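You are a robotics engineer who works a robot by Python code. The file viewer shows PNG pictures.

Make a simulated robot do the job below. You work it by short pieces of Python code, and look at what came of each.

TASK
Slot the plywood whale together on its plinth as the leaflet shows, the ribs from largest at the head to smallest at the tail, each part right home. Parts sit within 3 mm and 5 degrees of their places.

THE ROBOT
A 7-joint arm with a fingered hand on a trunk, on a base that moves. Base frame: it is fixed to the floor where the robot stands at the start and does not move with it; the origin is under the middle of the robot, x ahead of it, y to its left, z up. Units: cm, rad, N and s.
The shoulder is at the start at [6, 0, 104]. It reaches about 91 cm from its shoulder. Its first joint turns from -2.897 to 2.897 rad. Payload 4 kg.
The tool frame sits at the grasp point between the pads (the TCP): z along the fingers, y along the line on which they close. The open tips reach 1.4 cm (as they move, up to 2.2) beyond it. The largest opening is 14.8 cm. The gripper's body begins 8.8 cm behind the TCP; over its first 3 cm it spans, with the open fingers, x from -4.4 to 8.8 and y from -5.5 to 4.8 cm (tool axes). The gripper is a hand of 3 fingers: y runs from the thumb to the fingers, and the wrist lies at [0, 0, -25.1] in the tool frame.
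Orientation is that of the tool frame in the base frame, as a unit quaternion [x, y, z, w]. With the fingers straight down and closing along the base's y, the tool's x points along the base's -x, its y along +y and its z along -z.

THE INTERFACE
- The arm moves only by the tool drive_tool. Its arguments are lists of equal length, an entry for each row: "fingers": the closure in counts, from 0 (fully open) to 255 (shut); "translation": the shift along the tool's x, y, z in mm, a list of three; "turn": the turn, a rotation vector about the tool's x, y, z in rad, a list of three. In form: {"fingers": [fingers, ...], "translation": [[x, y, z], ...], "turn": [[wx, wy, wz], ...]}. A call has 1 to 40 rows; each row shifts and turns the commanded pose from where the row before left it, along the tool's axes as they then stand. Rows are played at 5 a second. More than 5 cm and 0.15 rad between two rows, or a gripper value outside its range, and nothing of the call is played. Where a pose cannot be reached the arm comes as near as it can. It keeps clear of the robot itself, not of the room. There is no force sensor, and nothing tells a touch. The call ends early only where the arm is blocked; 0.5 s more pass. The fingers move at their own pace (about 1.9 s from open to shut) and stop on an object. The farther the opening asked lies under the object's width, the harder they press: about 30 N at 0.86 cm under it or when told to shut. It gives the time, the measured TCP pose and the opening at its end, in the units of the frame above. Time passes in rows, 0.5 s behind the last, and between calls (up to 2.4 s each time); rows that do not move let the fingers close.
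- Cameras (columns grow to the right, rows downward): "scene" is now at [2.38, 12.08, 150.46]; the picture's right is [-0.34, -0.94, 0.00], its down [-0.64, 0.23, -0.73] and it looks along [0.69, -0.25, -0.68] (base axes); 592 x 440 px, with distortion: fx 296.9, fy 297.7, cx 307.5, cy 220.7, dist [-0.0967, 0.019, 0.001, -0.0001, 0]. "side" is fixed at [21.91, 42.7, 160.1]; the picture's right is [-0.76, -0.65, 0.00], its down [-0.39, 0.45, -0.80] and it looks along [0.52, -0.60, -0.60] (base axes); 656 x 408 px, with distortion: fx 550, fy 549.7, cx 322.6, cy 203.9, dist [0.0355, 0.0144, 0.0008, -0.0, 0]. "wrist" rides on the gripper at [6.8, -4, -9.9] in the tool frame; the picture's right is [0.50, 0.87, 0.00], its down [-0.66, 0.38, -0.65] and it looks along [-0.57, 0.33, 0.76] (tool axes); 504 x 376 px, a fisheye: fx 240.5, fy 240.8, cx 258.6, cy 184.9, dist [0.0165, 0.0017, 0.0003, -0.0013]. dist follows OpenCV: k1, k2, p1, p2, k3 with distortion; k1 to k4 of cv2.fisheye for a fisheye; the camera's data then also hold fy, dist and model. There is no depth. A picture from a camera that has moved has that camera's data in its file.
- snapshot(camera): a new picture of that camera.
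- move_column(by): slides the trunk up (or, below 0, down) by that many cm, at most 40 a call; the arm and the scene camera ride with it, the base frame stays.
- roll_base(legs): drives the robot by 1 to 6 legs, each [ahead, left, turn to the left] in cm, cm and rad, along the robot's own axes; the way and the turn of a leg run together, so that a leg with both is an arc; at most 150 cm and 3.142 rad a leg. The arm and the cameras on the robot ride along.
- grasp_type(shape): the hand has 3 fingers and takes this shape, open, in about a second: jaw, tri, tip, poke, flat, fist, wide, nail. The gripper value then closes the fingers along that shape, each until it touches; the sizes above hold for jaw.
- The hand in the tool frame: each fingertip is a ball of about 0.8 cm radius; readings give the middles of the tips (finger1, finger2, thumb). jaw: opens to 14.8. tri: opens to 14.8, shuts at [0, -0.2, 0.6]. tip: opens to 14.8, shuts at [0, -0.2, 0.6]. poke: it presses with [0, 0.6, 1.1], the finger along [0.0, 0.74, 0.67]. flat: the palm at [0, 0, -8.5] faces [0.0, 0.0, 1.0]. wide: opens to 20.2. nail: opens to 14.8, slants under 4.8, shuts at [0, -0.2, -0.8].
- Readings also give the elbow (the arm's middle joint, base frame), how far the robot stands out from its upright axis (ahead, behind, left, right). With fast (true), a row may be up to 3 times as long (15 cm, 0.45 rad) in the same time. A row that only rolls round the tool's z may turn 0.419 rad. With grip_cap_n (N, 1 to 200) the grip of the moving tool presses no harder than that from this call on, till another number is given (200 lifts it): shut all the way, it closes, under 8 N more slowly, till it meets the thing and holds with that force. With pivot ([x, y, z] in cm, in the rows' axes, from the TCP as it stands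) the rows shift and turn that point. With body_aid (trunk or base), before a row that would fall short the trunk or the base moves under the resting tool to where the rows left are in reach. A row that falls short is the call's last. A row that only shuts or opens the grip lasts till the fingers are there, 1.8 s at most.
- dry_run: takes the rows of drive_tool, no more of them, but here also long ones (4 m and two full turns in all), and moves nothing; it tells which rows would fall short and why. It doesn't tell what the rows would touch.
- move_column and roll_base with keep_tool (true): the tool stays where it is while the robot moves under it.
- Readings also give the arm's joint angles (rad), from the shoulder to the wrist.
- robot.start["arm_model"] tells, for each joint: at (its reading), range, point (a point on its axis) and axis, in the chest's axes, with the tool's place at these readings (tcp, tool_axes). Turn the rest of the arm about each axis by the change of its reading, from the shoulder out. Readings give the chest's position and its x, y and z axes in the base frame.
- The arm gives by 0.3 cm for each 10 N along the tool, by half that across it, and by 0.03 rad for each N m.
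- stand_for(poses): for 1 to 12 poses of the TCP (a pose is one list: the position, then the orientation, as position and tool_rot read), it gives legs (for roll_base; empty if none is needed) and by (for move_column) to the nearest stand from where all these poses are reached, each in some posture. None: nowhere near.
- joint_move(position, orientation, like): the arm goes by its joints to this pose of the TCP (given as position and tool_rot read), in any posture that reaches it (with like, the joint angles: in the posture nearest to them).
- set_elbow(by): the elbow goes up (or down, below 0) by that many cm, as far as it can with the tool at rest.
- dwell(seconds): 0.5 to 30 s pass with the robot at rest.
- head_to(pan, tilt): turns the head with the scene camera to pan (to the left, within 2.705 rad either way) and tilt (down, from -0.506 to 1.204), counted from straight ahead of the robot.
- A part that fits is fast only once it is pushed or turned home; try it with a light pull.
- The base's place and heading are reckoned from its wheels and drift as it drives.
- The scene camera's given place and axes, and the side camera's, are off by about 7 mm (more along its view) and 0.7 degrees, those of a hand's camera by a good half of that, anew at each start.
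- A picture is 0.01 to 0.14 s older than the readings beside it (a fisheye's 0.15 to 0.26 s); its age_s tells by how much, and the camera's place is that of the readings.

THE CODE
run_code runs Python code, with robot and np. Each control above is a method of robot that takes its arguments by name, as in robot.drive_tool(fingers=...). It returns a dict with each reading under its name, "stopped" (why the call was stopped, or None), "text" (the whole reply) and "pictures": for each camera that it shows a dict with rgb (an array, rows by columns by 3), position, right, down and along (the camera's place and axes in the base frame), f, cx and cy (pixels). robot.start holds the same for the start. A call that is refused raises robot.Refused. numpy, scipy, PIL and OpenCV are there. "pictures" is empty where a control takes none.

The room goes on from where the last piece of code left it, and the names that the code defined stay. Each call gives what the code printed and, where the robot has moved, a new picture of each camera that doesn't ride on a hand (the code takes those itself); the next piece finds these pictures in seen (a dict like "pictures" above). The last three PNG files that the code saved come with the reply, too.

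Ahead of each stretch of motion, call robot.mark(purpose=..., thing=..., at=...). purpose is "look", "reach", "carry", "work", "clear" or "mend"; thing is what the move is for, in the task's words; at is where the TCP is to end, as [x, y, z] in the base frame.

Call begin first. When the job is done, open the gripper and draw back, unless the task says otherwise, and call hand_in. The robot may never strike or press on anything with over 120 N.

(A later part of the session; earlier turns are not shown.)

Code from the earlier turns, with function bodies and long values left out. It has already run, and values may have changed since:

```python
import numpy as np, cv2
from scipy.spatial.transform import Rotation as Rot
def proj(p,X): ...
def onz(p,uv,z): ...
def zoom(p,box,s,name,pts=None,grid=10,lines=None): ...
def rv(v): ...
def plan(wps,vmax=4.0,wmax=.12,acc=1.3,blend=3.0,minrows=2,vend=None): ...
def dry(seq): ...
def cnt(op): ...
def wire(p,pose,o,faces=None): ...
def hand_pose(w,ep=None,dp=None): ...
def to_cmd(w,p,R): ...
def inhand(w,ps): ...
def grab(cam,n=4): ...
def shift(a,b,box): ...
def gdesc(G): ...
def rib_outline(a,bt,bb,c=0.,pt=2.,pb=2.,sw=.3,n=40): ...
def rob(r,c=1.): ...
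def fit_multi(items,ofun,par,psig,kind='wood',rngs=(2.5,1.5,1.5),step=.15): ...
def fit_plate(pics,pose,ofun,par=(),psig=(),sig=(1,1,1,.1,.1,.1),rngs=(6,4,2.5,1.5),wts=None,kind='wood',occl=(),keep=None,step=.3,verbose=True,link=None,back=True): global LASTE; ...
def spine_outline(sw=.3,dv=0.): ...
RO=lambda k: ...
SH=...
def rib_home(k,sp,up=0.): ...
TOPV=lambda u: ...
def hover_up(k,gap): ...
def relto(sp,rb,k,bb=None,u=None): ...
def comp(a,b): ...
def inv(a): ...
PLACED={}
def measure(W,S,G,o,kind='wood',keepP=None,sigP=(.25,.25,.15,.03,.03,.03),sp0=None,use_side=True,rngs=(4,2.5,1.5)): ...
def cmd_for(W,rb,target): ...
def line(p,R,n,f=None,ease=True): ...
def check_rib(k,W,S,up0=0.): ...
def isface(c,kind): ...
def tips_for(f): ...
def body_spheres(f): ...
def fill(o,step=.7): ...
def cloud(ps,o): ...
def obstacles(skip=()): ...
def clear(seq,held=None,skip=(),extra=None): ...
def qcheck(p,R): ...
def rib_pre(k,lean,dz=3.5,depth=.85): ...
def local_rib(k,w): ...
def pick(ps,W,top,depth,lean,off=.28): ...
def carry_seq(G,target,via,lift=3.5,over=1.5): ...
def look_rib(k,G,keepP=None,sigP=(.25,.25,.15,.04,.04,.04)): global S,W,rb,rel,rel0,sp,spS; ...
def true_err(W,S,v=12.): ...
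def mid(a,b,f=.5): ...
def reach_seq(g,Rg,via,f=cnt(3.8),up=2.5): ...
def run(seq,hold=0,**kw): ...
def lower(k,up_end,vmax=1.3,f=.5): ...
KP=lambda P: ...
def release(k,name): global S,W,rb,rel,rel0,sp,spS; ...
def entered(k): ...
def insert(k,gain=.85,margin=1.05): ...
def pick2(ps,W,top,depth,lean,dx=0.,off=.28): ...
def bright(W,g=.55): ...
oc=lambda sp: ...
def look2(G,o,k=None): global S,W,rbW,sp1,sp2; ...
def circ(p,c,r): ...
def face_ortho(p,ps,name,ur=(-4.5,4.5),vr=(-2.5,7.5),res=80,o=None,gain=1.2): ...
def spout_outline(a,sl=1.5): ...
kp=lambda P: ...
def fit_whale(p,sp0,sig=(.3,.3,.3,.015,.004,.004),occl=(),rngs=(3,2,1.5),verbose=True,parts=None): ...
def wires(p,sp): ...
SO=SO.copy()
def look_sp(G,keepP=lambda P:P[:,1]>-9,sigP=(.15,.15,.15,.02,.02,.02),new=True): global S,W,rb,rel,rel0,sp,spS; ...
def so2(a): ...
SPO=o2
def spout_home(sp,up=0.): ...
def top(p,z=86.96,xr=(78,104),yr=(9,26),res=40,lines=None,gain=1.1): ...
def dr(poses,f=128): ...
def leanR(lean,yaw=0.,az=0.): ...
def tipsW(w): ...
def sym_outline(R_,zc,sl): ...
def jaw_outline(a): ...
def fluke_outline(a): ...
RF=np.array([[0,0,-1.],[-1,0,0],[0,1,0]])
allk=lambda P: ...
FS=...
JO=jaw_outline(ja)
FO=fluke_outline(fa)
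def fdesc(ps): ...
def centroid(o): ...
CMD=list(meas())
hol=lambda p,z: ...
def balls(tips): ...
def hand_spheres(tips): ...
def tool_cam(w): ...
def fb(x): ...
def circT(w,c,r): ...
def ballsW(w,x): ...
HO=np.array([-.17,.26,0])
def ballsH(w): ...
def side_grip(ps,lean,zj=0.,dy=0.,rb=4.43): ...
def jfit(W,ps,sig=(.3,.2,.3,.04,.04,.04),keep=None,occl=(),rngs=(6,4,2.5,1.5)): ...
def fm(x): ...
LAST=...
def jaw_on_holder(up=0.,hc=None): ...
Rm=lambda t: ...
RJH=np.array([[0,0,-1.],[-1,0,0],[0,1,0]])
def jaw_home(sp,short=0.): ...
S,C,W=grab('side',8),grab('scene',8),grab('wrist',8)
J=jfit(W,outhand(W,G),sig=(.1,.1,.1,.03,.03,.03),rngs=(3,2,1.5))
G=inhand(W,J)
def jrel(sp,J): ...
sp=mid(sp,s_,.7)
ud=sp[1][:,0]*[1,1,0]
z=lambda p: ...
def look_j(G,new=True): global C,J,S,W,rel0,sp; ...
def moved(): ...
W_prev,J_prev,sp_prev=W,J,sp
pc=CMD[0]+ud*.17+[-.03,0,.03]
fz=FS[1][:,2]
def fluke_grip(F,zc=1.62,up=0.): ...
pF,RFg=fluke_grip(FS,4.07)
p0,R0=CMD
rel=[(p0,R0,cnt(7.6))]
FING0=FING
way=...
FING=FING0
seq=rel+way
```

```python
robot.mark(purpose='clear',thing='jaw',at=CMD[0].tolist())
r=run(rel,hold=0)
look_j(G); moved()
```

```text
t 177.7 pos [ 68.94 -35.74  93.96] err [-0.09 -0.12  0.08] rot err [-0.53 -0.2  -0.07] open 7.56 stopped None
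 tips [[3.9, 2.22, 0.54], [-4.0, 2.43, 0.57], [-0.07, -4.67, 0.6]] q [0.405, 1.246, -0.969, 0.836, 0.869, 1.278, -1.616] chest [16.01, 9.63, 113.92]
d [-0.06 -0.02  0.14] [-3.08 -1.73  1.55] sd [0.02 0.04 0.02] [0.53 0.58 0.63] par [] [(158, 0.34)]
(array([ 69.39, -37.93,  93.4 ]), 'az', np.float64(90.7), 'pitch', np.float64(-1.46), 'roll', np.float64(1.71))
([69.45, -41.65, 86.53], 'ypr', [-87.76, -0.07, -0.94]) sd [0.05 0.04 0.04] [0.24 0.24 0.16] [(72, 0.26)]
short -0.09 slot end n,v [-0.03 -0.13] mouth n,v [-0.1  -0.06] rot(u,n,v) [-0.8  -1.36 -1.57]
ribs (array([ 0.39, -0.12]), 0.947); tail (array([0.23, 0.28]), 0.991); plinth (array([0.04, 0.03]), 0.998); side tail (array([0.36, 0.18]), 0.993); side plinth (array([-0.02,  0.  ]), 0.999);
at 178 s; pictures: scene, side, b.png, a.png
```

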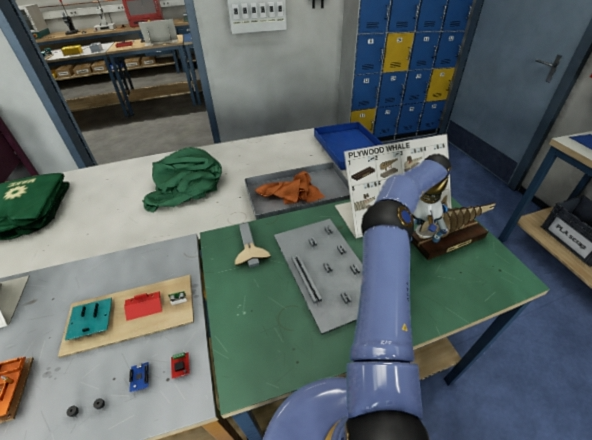

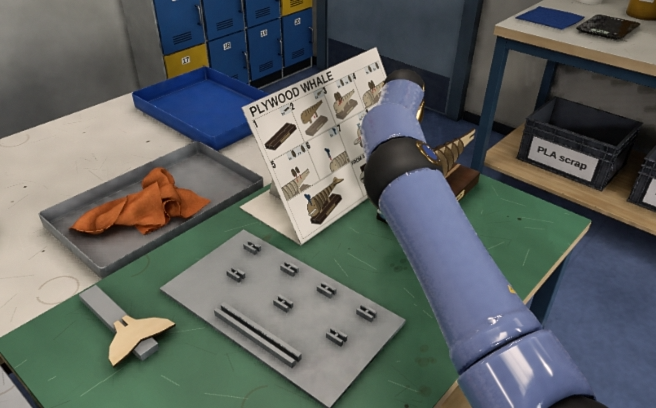

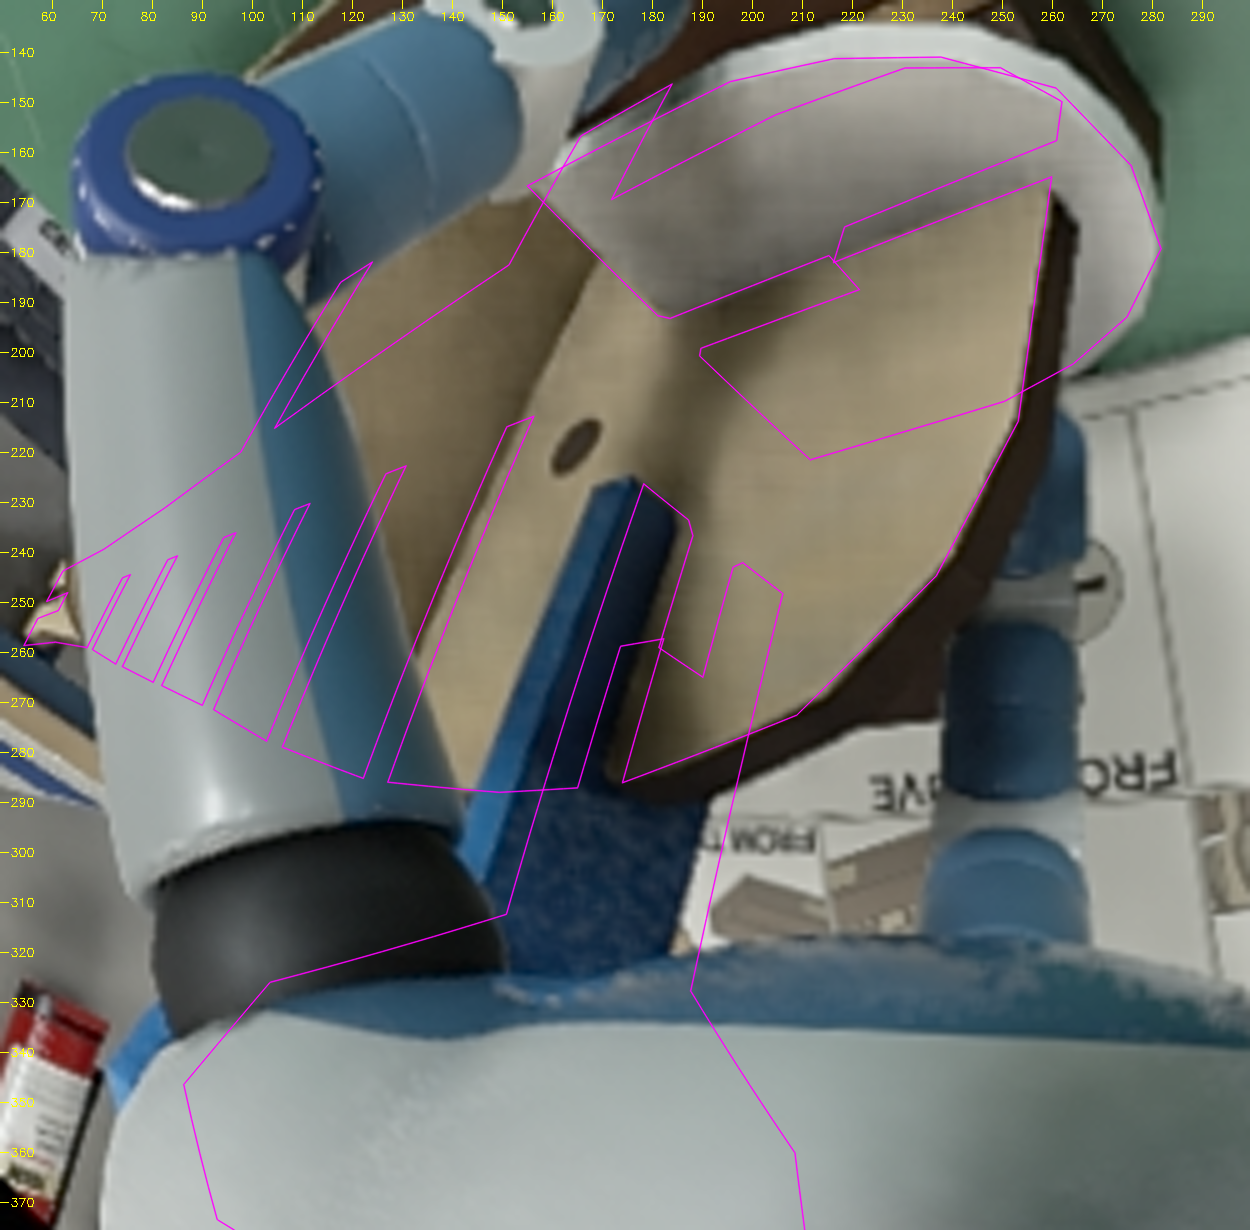

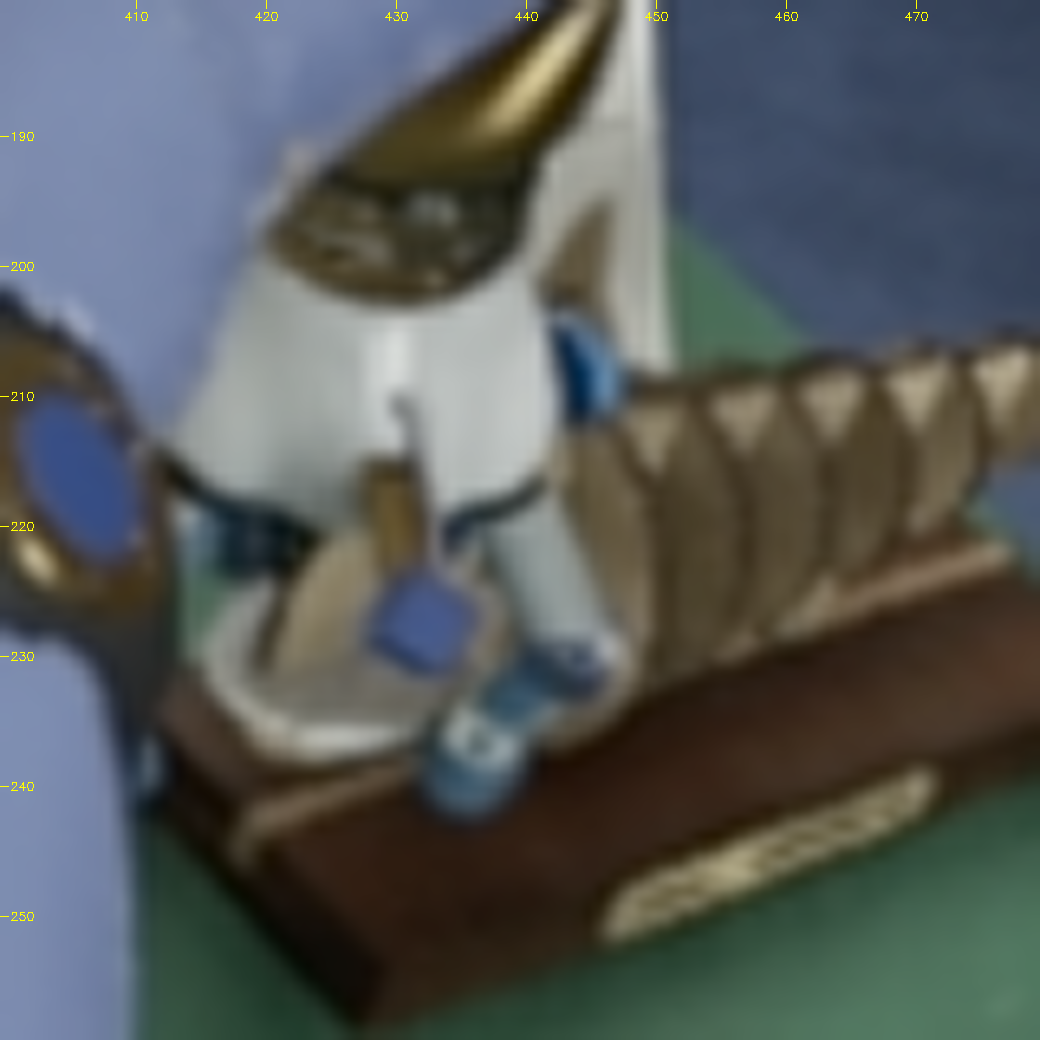

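```python
robot.mark(purpose='reach',thing='fluke',at=way[-1][0].tolist())
r=run(way,hold=2)
S,C,W=grab('side',8),grab('scene',8),grab('wrist',8); moved()
F,_=fit_plate([W],FS,lambda a:FO,sig=(.6,.6,.15,.02,.02,.06),rngs=(12,8,4,2.5,1.5),step=.1,kind='wood'); print(fdesc(F))
t,Rh=hand_pose(W); B=ballsH(W)@Rh.T+t; print('balls in fluke frame',((B-F[0])@F[1]).round(2).tolist())
zoom(W,(100,20,420,300),4,'a.png',lines=wire(W,F,FO)+[circ(W,c,1.) for c in B])
ln=wire(S,SH,SO)
for k,(r_,o_) in PLACED.items(): ln+=wire(S,comp(SH,r_),o_)
zoom(S,(370,90,490,220),9,'b.png')
zoom(S,(370,90,490,220),9,'c.png',lines=wire(S,comp(SH,PLACED['jaw'][0]),JO)+wire(S,comp(SH,PLACED['spout'][0]),SPO)+wire(S,SH,SO))
```

```text
t 182.0 pos [83.59 17.77 92.11] err [0.08 0.01 0.05] rot err [0.08 0.08 0.08] open 10.68 stopped None
 tips [[5.34, 3.07, 0.59], [-5.28, 3.13, 0.63], [-0.02, -6.18, 0.51]] q [-0.52, 1.262, -1.03, 0.944, 0.993, 1.353, -0.243] chest [16.08, 9.56, 113.87]
ribs (array([0.08, 0.13]), 0.974); tail (array([0.06, 0.16]), 0.995); plinth (array([ 0.3 , -0.03]), 0.994); side tail (array([ 0.18, -0.18]), 0.997); side plinth (array([-0.01,  0.01]), 0.999); d [ 0.54 -0.11 -0.22] [-0.5  -0.37  0.24] sd [0.02 0.04 0.02] [0.36 0.1  0.49] par [] [(419, 0.17)]
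(array([88.04, 16.92, 86.55]), 'az', np.float64(177.93), 'pitch', np.float64(0.51), 'roll', np.float64(0.25))
balls in fluke frame [[-6.22, 4.73, 1.13], [5.0, 4.62, 0.99], [-0.49, 4.72, 10.87]]
at 182 s; pictures: scene, side, a.png, b.png, c.png
```

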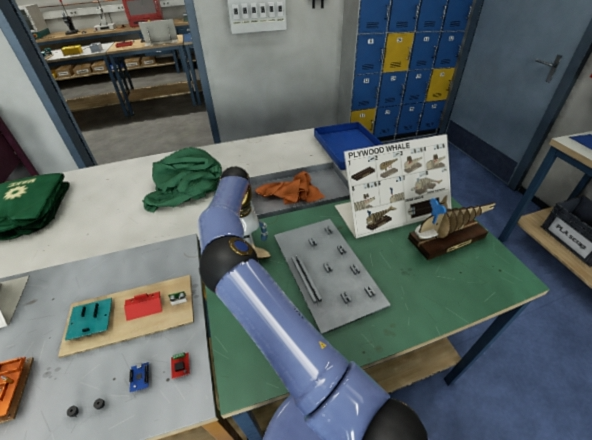

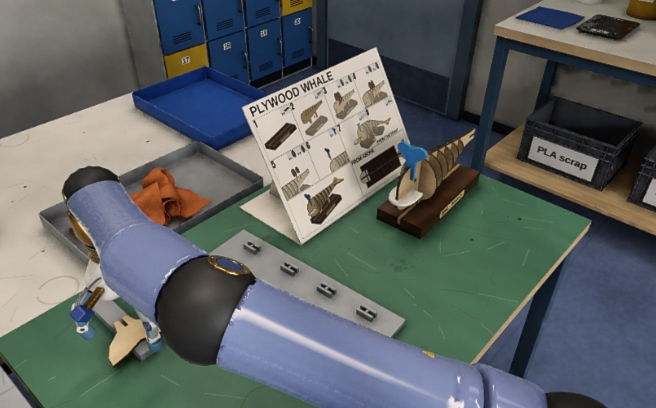

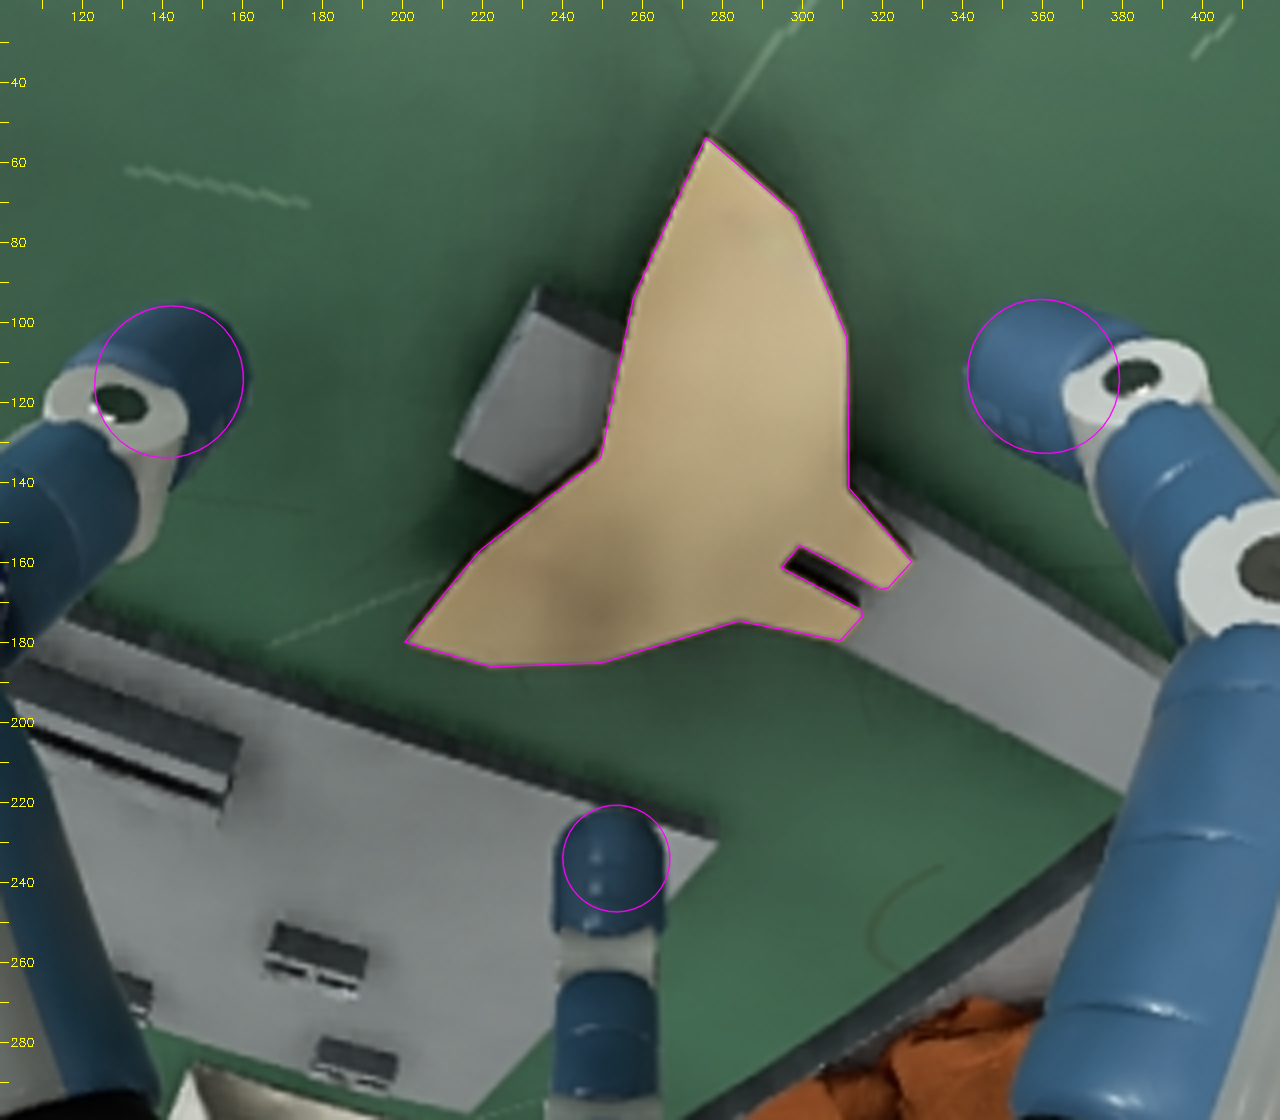

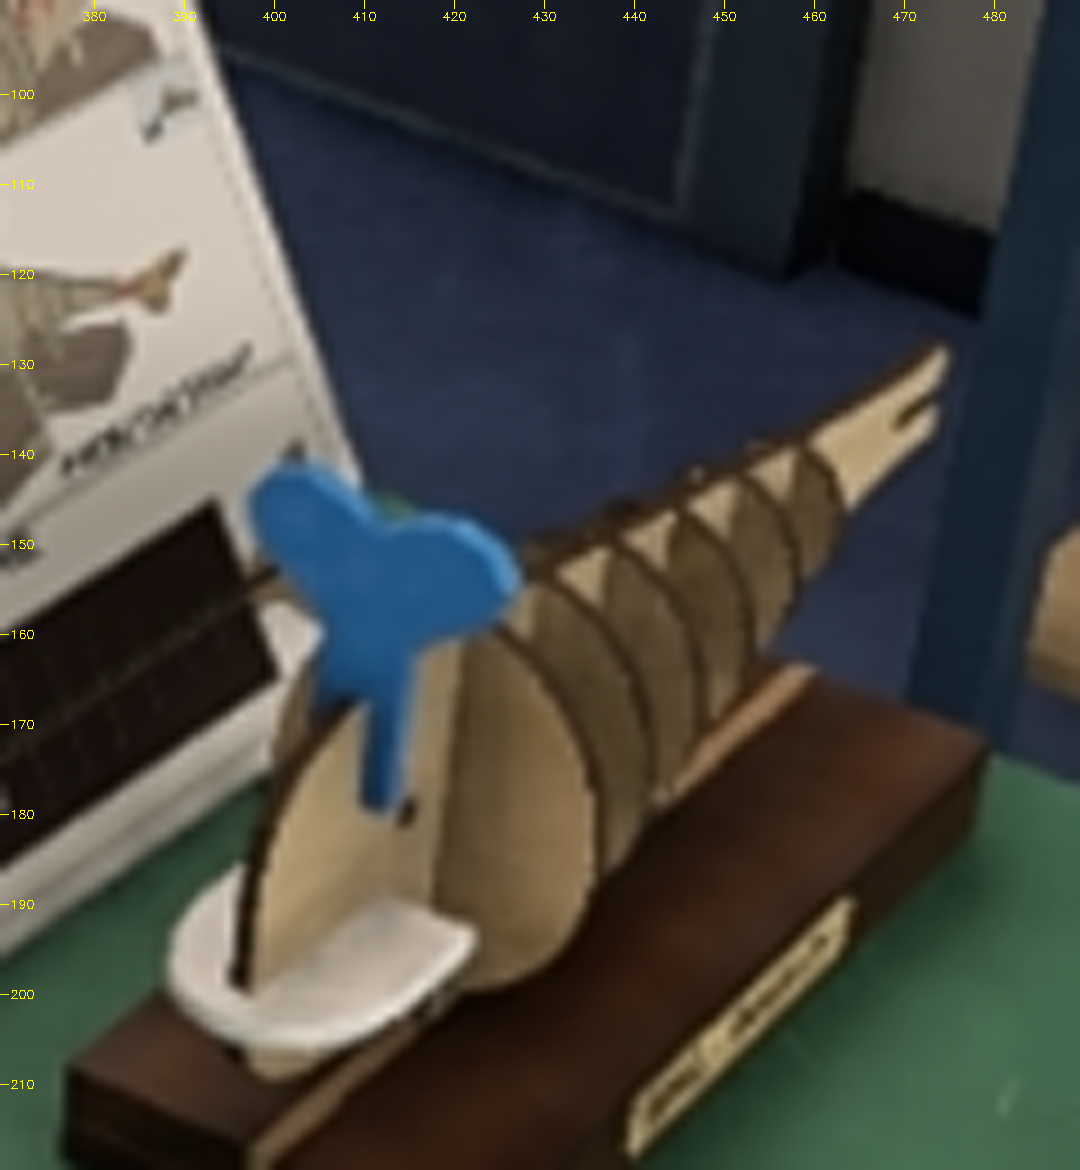

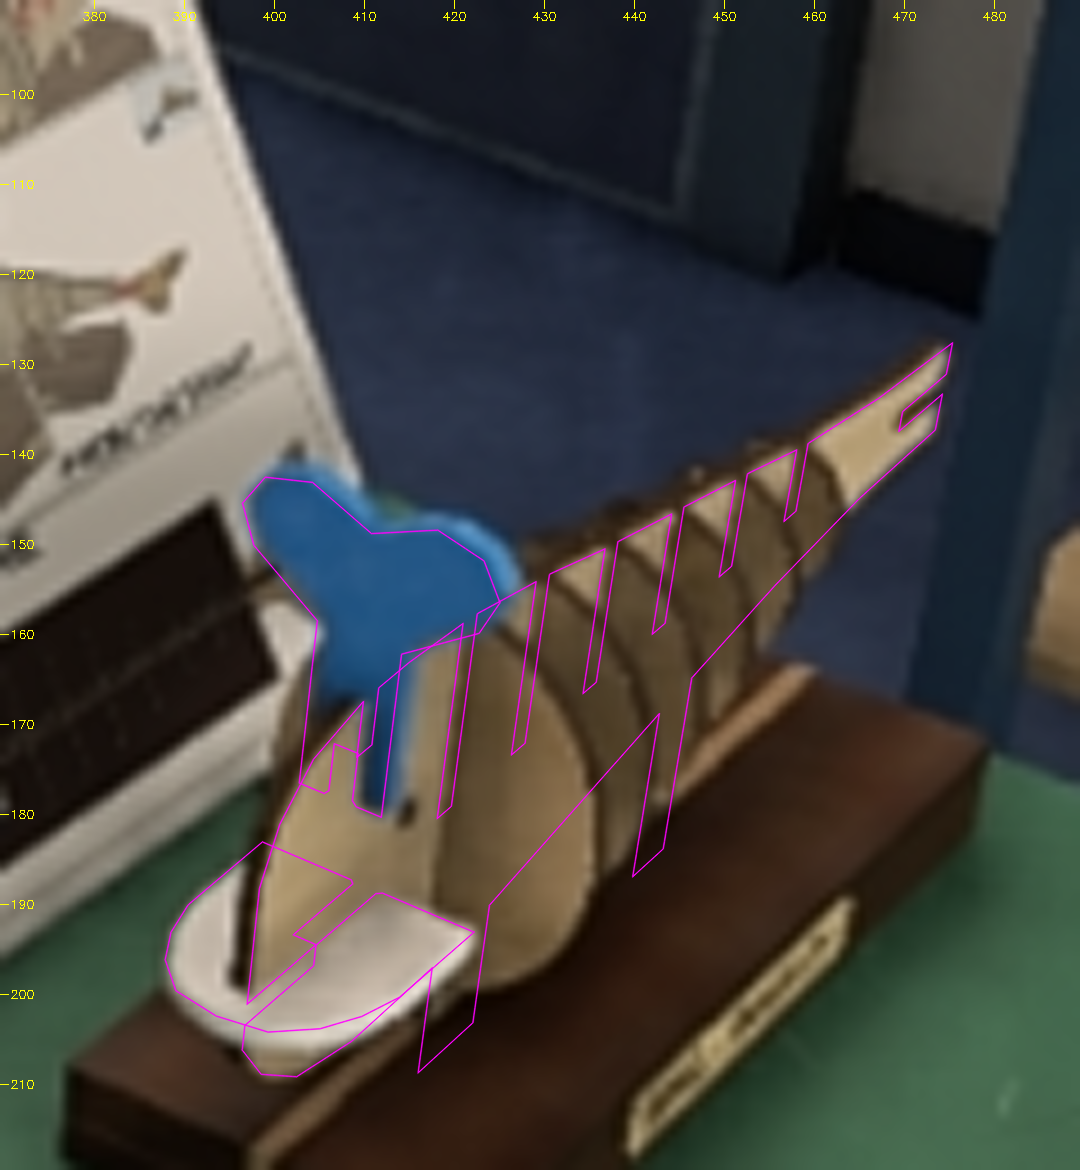

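```python
zb=F[0][2]-.3
for px in [(233.7,97.5),(213,133.3),(253,108),(232,142.5),(330,150.5),(386,188.5),(312,181.5),(378,217)]:
    P=onz(W,px,zb); print(px,P.round(2),((P-F[0])@F[1]).round(2))
P=onz(W,(234.5,91),zb-1.48); print('foot',((P-F[0])@F[1]).round(2))
```

```text
(233.7, 97.5) [[81.01 18.81 86.25]] [[-1.64 -0.36  7.08]]
(213, 133.3) [[80.84 15.53 86.25]] [[ 1.65 -0.37  7.14]]
(253, 108) [[82.56 18.72 86.25]] [[-1.61 -0.34  5.54]]
(232, 142.5) [[82.46 15.46 86.25]] [[ 1.66 -0.36  5.52]]
(330, 150.5) [[89.57 18.57 86.25]] [[-1.71 -0.28 -1.48]]
(386, 188.5) [[97.35 18.15 86.25]] [[-1.57 -0.21 -9.26]]
(312, 181.5) [[90.19 15.24 86.25]] [[ 1.6  -0.29 -2.21]]
(378, 217) [[99.85 14.81 86.25]] [[  1.68  -0.2  -11.89]]
foot [[-1.59 -1.84  7.13]]
at 182 s; pictures: none, as the robot has not moved
```

```python
WF0,F0=W,F
pg,Rg=fluke_grip(F,4.62,up=0.)
pc,Rc=to_cmd(W,pg,Rg); print(pc,CMD[0])
seq=plan([(pc+[0,0,2.5],Rc,cnt(11.6),1.5),(pc,Rc,cnt(11.6))],vmax=2,acc=.7); seq=[(p,R,cnt(11.6)) for p,R,f in seq]
robot.mark(purpose='reach',thing='fluke',at=pc.tolist())
r=run(seq,hold=2)
S,W=grab('side',8),grab('wrist',8)
F,_=fit_plate([W],F0,lambda a:FO,sig=(.3,.3,.3,.02,.02,.03),rngs=(8,4,2.5,1.5),step=.1,kind='wood'); print(fdesc(F))
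F2,a=fit_plate([WF0,W],F,lambda a:FO*a[0],par=[1.],psig=[.03],sig=(.3,.3,.3,.02,.02,.03),rngs=(3,2.5,1.5),step=.1,kind='wood'); print(fdesc(F2))
t,Rh=hand_pose(W); B=ballsH(W)@Rh.T+t; print('balls in fluke frame',((B-F[0])@F[1]).round(2).tolist())
zoom(W,(90,0,430,300),3.6,'a.png',lines=wire(W,F,FO)+[circ(W,c,1.) for c in B])
zoom(S,(60,280,200,400),8,'b.png')
```

```text
[83.17 17.2  87.36] [83.51 17.76 92.06]
t 183.7 pos [83.22 17.23 87.42] err [0.05 0.03 0.06] rot err [ 0.15 -0.14 -0.01] open 11.52 stopped None
 tips [[5.73, 3.3, 0.53], [-5.76, 3.18, 0.7], [-0.02, -6.59, 0.64]] q [-0.531, 1.332, -1.025, 0.997, 1.054, 1.265, -0.279] chest [16.05, 9.66, 114.22]
d [-0.05  0.08 -0.02] [0.21 0.05 0.21] sd [0.01 0.02 0.01] [0.22 0.08 0.27] par [] [(471, 0.23)]
(array([88.05, 16.97, 86.63]), 'az', np.float64(177.98), 'pitch', np.float64(0.31), 'roll', np.float64(0.46))
d [-0.06  0.13  0.11] [-0.25 -0.04 -0.21] sd [0.02 0.03 0.02] [0.19 0.06 0.24] par [0.99] [(422, 0.2), (462, 0.26)]
(array([87.94, 17.04, 86.76]), 'az', np.float64(177.94), 'pitch', np.float64(0.55), 'roll', np.float64(0.25))
balls in fluke frame [[-6.01, 0.02, 1.12], [6.09, -0.25, 1.26], [0.03, -0.25, 11.54]]
at 184 s; pictures: scene, side, a.png, b.png
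```

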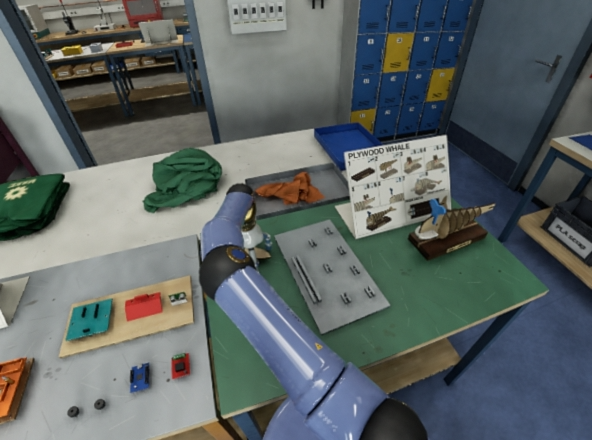

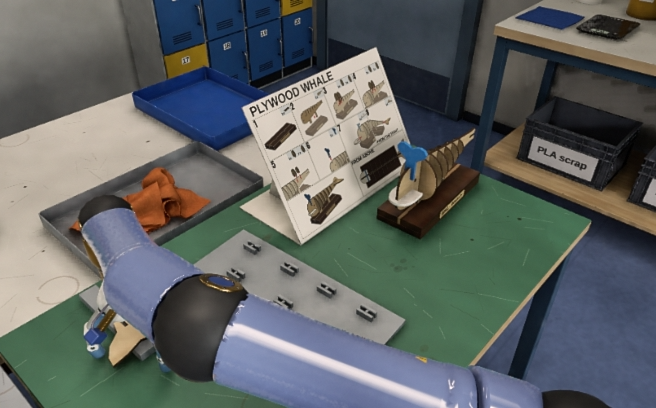

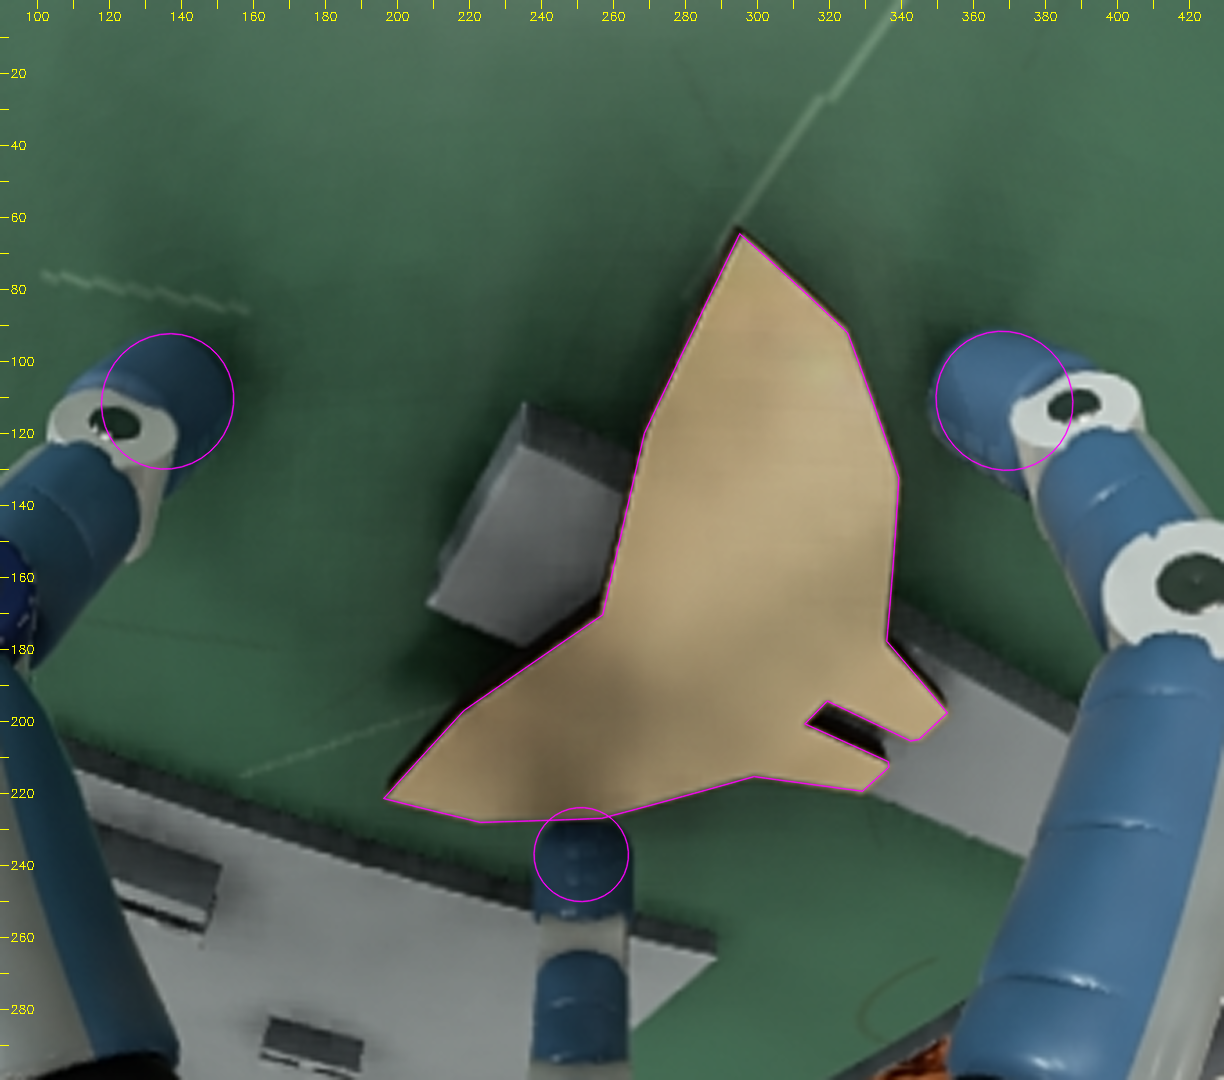

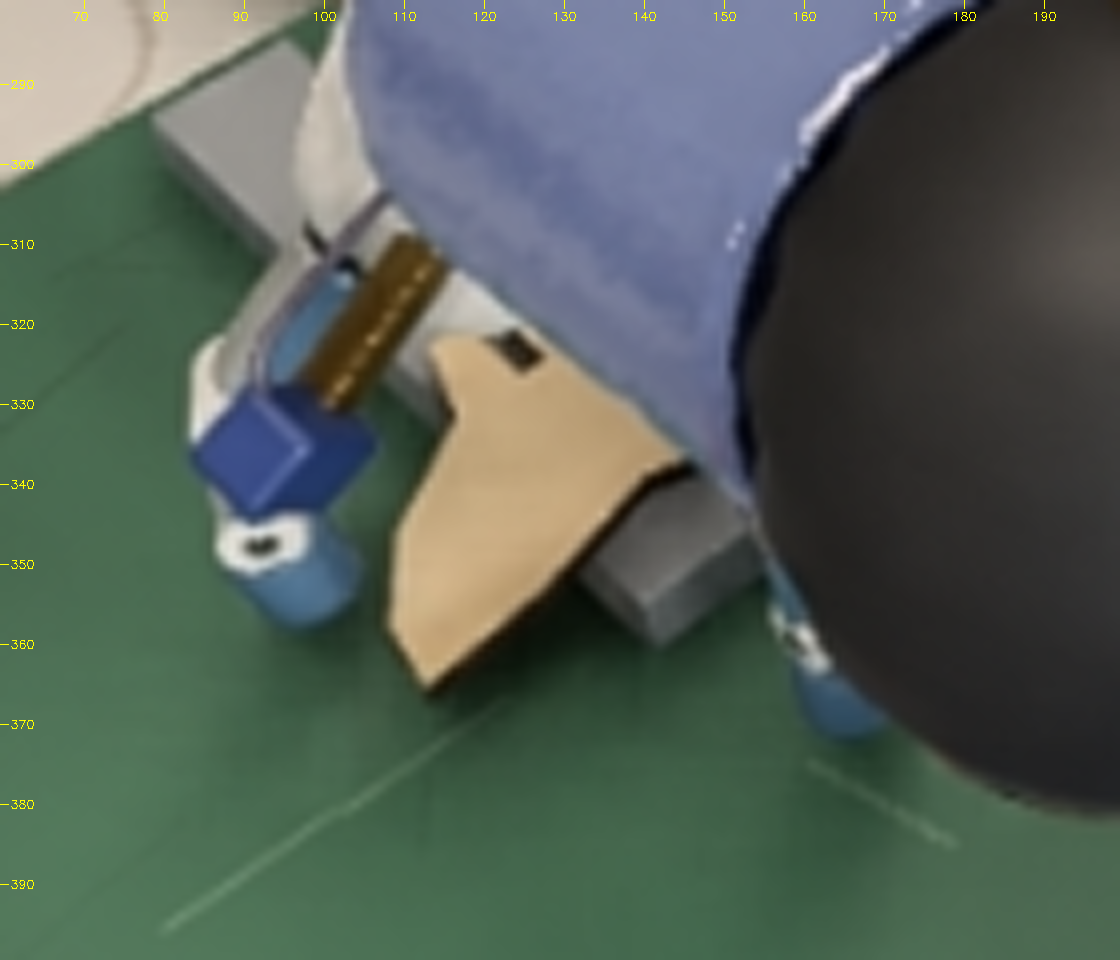

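```python
FB=F; zdir=F[1][:,2].copy(); zdir[2]=0; zdir/=np.linalg.norm(zdir); pc0,Rc0=CMD[0].copy(),CMD[1].copy()
def at_zc(zc,r): return (pc0+zdir*(zc-4.62)+[0,0,.05],Rc0,cnt(2*r-2.3))
seq=[at_zc(*a) for a in [(4.2,6.5),(3.7,6.0),(3.55,5.6),(3.55,5.2),(3.75,4.8)]]
robot.mark(purpose='reach',thing='fluke',at=at_zc(4.62,3.7)[0].tolist())
r=run(seq,hold=0,grip_cap_n=9)
def look_f(F,rngs=(16,10,6,3,2,1.5),sig=(.5,.15,1.,.02,.05,.02)):
    global S,W,B
    S,W=grab('side',8),grab('wrist',8)
    F,_=fit_plate([W],F,lambda a:FO,sig=sig,rngs=rngs,step=.1,kind='wood'); print(fdesc(F))
    t,Rh=hand_pose(W); B=ballsH(W)@Rh.T+t; print('balls in fluke frame',((B-F[0])@F[1]).round(2).tolist(),'moved on bar',((F[0]-FB[0])@FB[1]).round(2))
    zoom(W,(90,0,430,300),3.6,'a.png',lines=wire(W,F,FO)+[circ(W,c,1.) for c in B]); return F
F=look_f([FB[0]+zdir*.8,FB[1]])
```

```text
t 186.0 pos [84.07 17.11 87.42] err [ 0.03 -0.06  0.01] rot err [ 0.15 -0.14 -0.01] open 7.15 stopped None
 tips [[3.79, 2.14, 0.59], [-3.68, 2.18, 0.58], [0.0, -4.38, 0.57]] q [-0.497, 1.349, -1.019, 0.927, 1.047, 1.285, -0.25] chest [16.05, 9.66, 114.22]
d [ 0.04 -0.02  0.57] [-0.03 -0.37  0.08] sd [0.01 0.02 0.01] [0.25 0.08 0.27] par [] [(400, 0.23)]
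(array([86.68, 16.99, 86.62]), 'az', np.float64(177.61), 'pitch', np.float64(0.34), 'roll', np.float64(0.54))
balls in fluke frame [[-4.05, -0.03, 0.13], [4.02, -0.1, 0.04], [0.08, -0.12, 7.15]] moved on bar [ 0.04 -0.02  1.37]
at 186 s; pictures: scene, side, a.png
```

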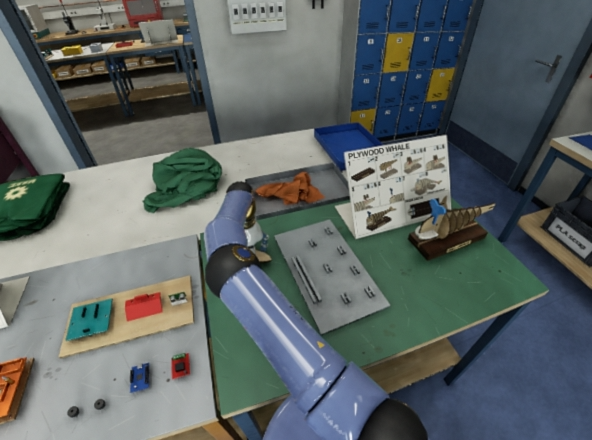

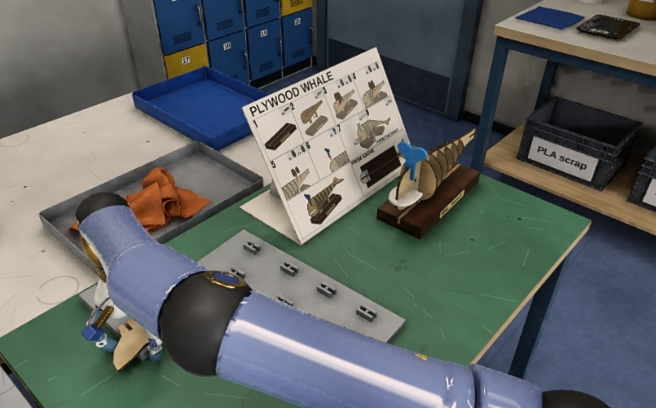

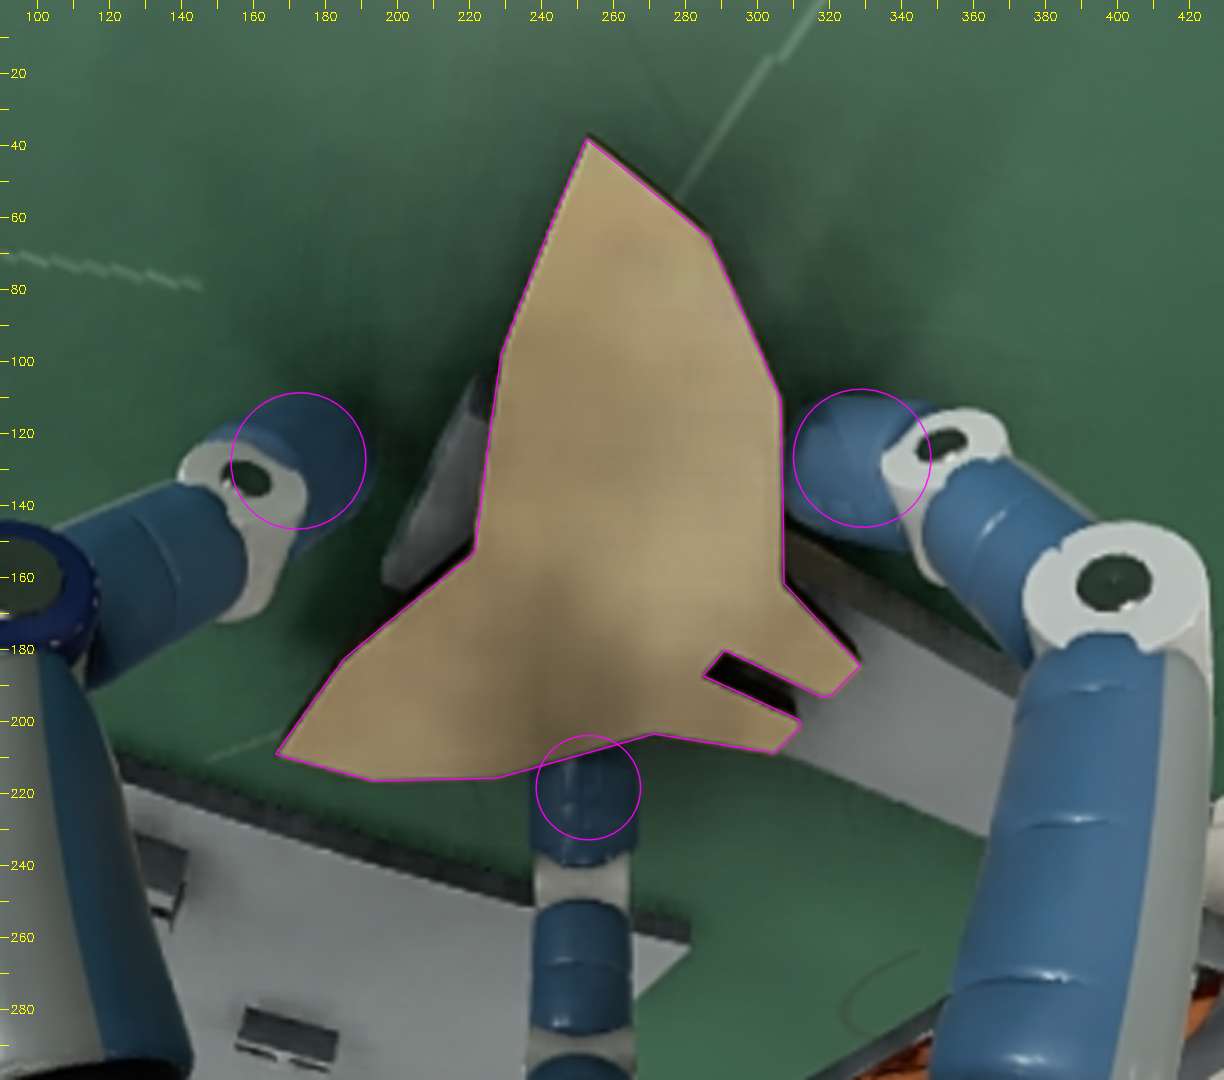

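```python
seq=[at_zc(*a) for a in [(4.2,4.6),(4.55,4.3),(4.65,4.0),(4.65,3.5),(4.65,2.9)]]
r=run(seq,hold=2,grip_cap_n=9)
F=look_f([FB[0]+zdir*3.0,FB[1]],rngs=(10,6,3,2,1.5))
G=inhand(W,F); print(G)
```

```text
t 188.2 pos [83.19 17.22 87.33] err [ 0.05  0.02 -0.08] rot err [ 0.15 -0.14 -0.01] open 5.06 stopped None
 tips [[2.63, 1.49, 0.55], [-2.61, 1.54, 0.47], [0.02, -3.27, 0.44]] q [-0.529, 1.328, -1.016, 0.997, 1.047, 1.262, -0.278] chest [16.05, 9.66, 114.22]
d [-0.04  0.03  0.25] [ 0.58 -0.66  0.06] sd [0.01 0.02 0.01] [0.38 0.1  0.36] par [] [(229, 0.15)]
(array([84.8 , 17.13, 86.66]), 'az', np.float64(177.33), 'pitch', np.float64(-0.28), 'roll', np.float64(0.51))
balls in fluke frame [[-2.93, -0.11, -0.23], [2.92, -0.08, -0.34], [0.04, -0.02, 5.02]] moved on bar [-0.04  0.01  3.25]
[array([-0.16,  1.66,  0.71]), array([[-1.  ,  0.01,  0.01],
       [-0.01, -0.  , -1.  ],
       [-0.01, -1.  ,  0.  ]])]
at 188 s; pictures: scene, side, a.png
```

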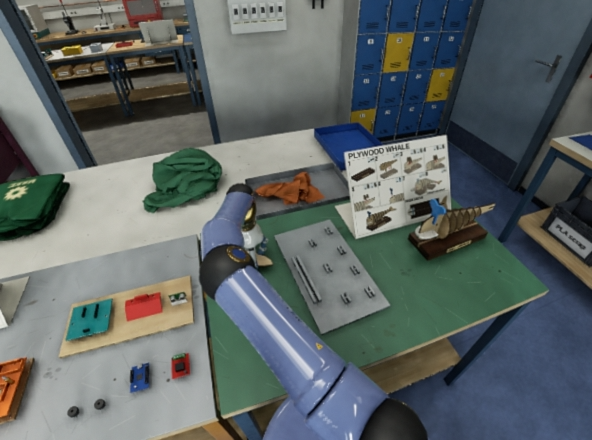

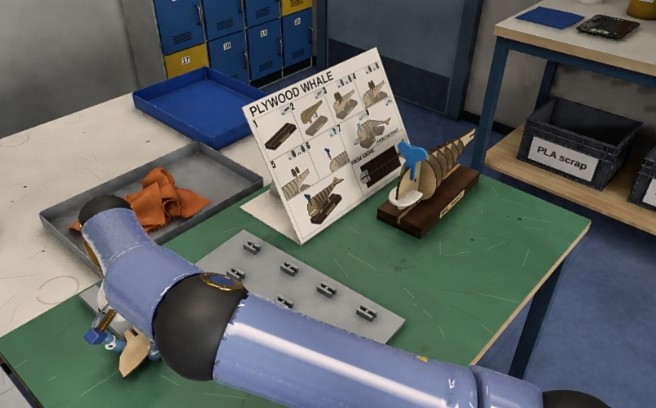

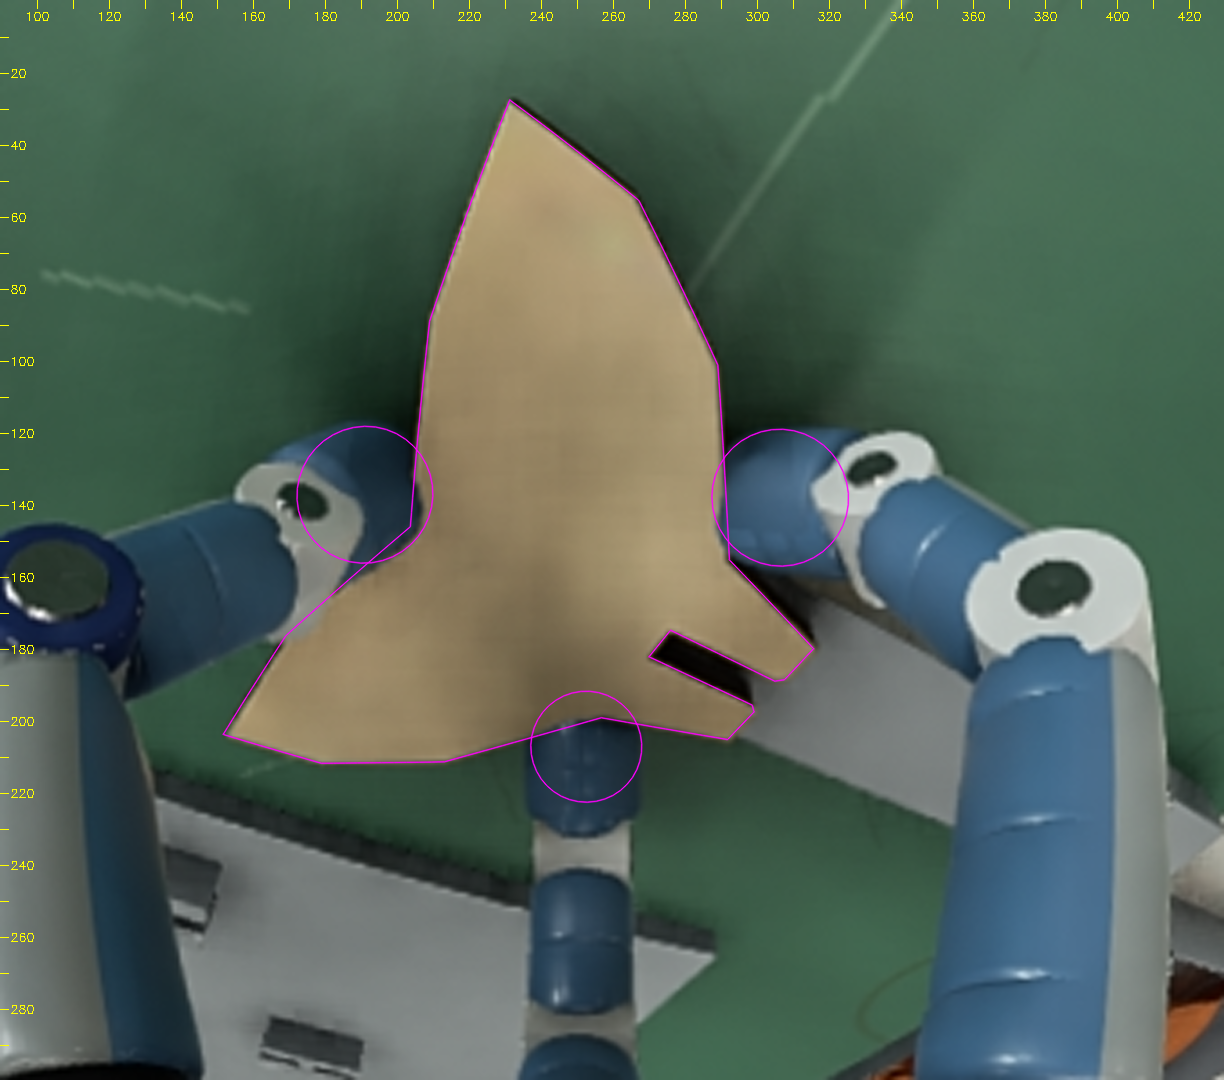

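```python
C=grab('scene',8); WG=W
def poly3(P,n=20):
    P=np.array(P,float); return np.concatenate([np.linspace(P[i],P[i+1],n) for i in range(len(P)-1)])
ln=[]
for y in (-60,-80,-100,-120): ln.append(proj(C,poly3([[0,y,0],[100,y,0]])))
for x in (0,20,42,60): ln.append(proj(C,poly3([[x,-40,0],[x,-120,0]])))
zoom(bright(C,.7),(292,100,592,440),3.4,'a.png',lines=ln)
print(onz(C,(549,291),84.88),onz(C,(222,415),84.88),onz(C,(447,384),0), onz(S,(591,220),84.88))
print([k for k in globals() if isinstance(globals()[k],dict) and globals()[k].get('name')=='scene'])
print(robot.start['stands out'])
```

```text
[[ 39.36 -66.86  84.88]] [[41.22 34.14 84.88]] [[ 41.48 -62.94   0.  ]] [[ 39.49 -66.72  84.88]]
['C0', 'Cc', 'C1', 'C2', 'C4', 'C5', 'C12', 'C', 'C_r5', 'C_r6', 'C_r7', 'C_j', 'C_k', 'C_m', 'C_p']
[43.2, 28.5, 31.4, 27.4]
at 188 s; pictures: a.png
```

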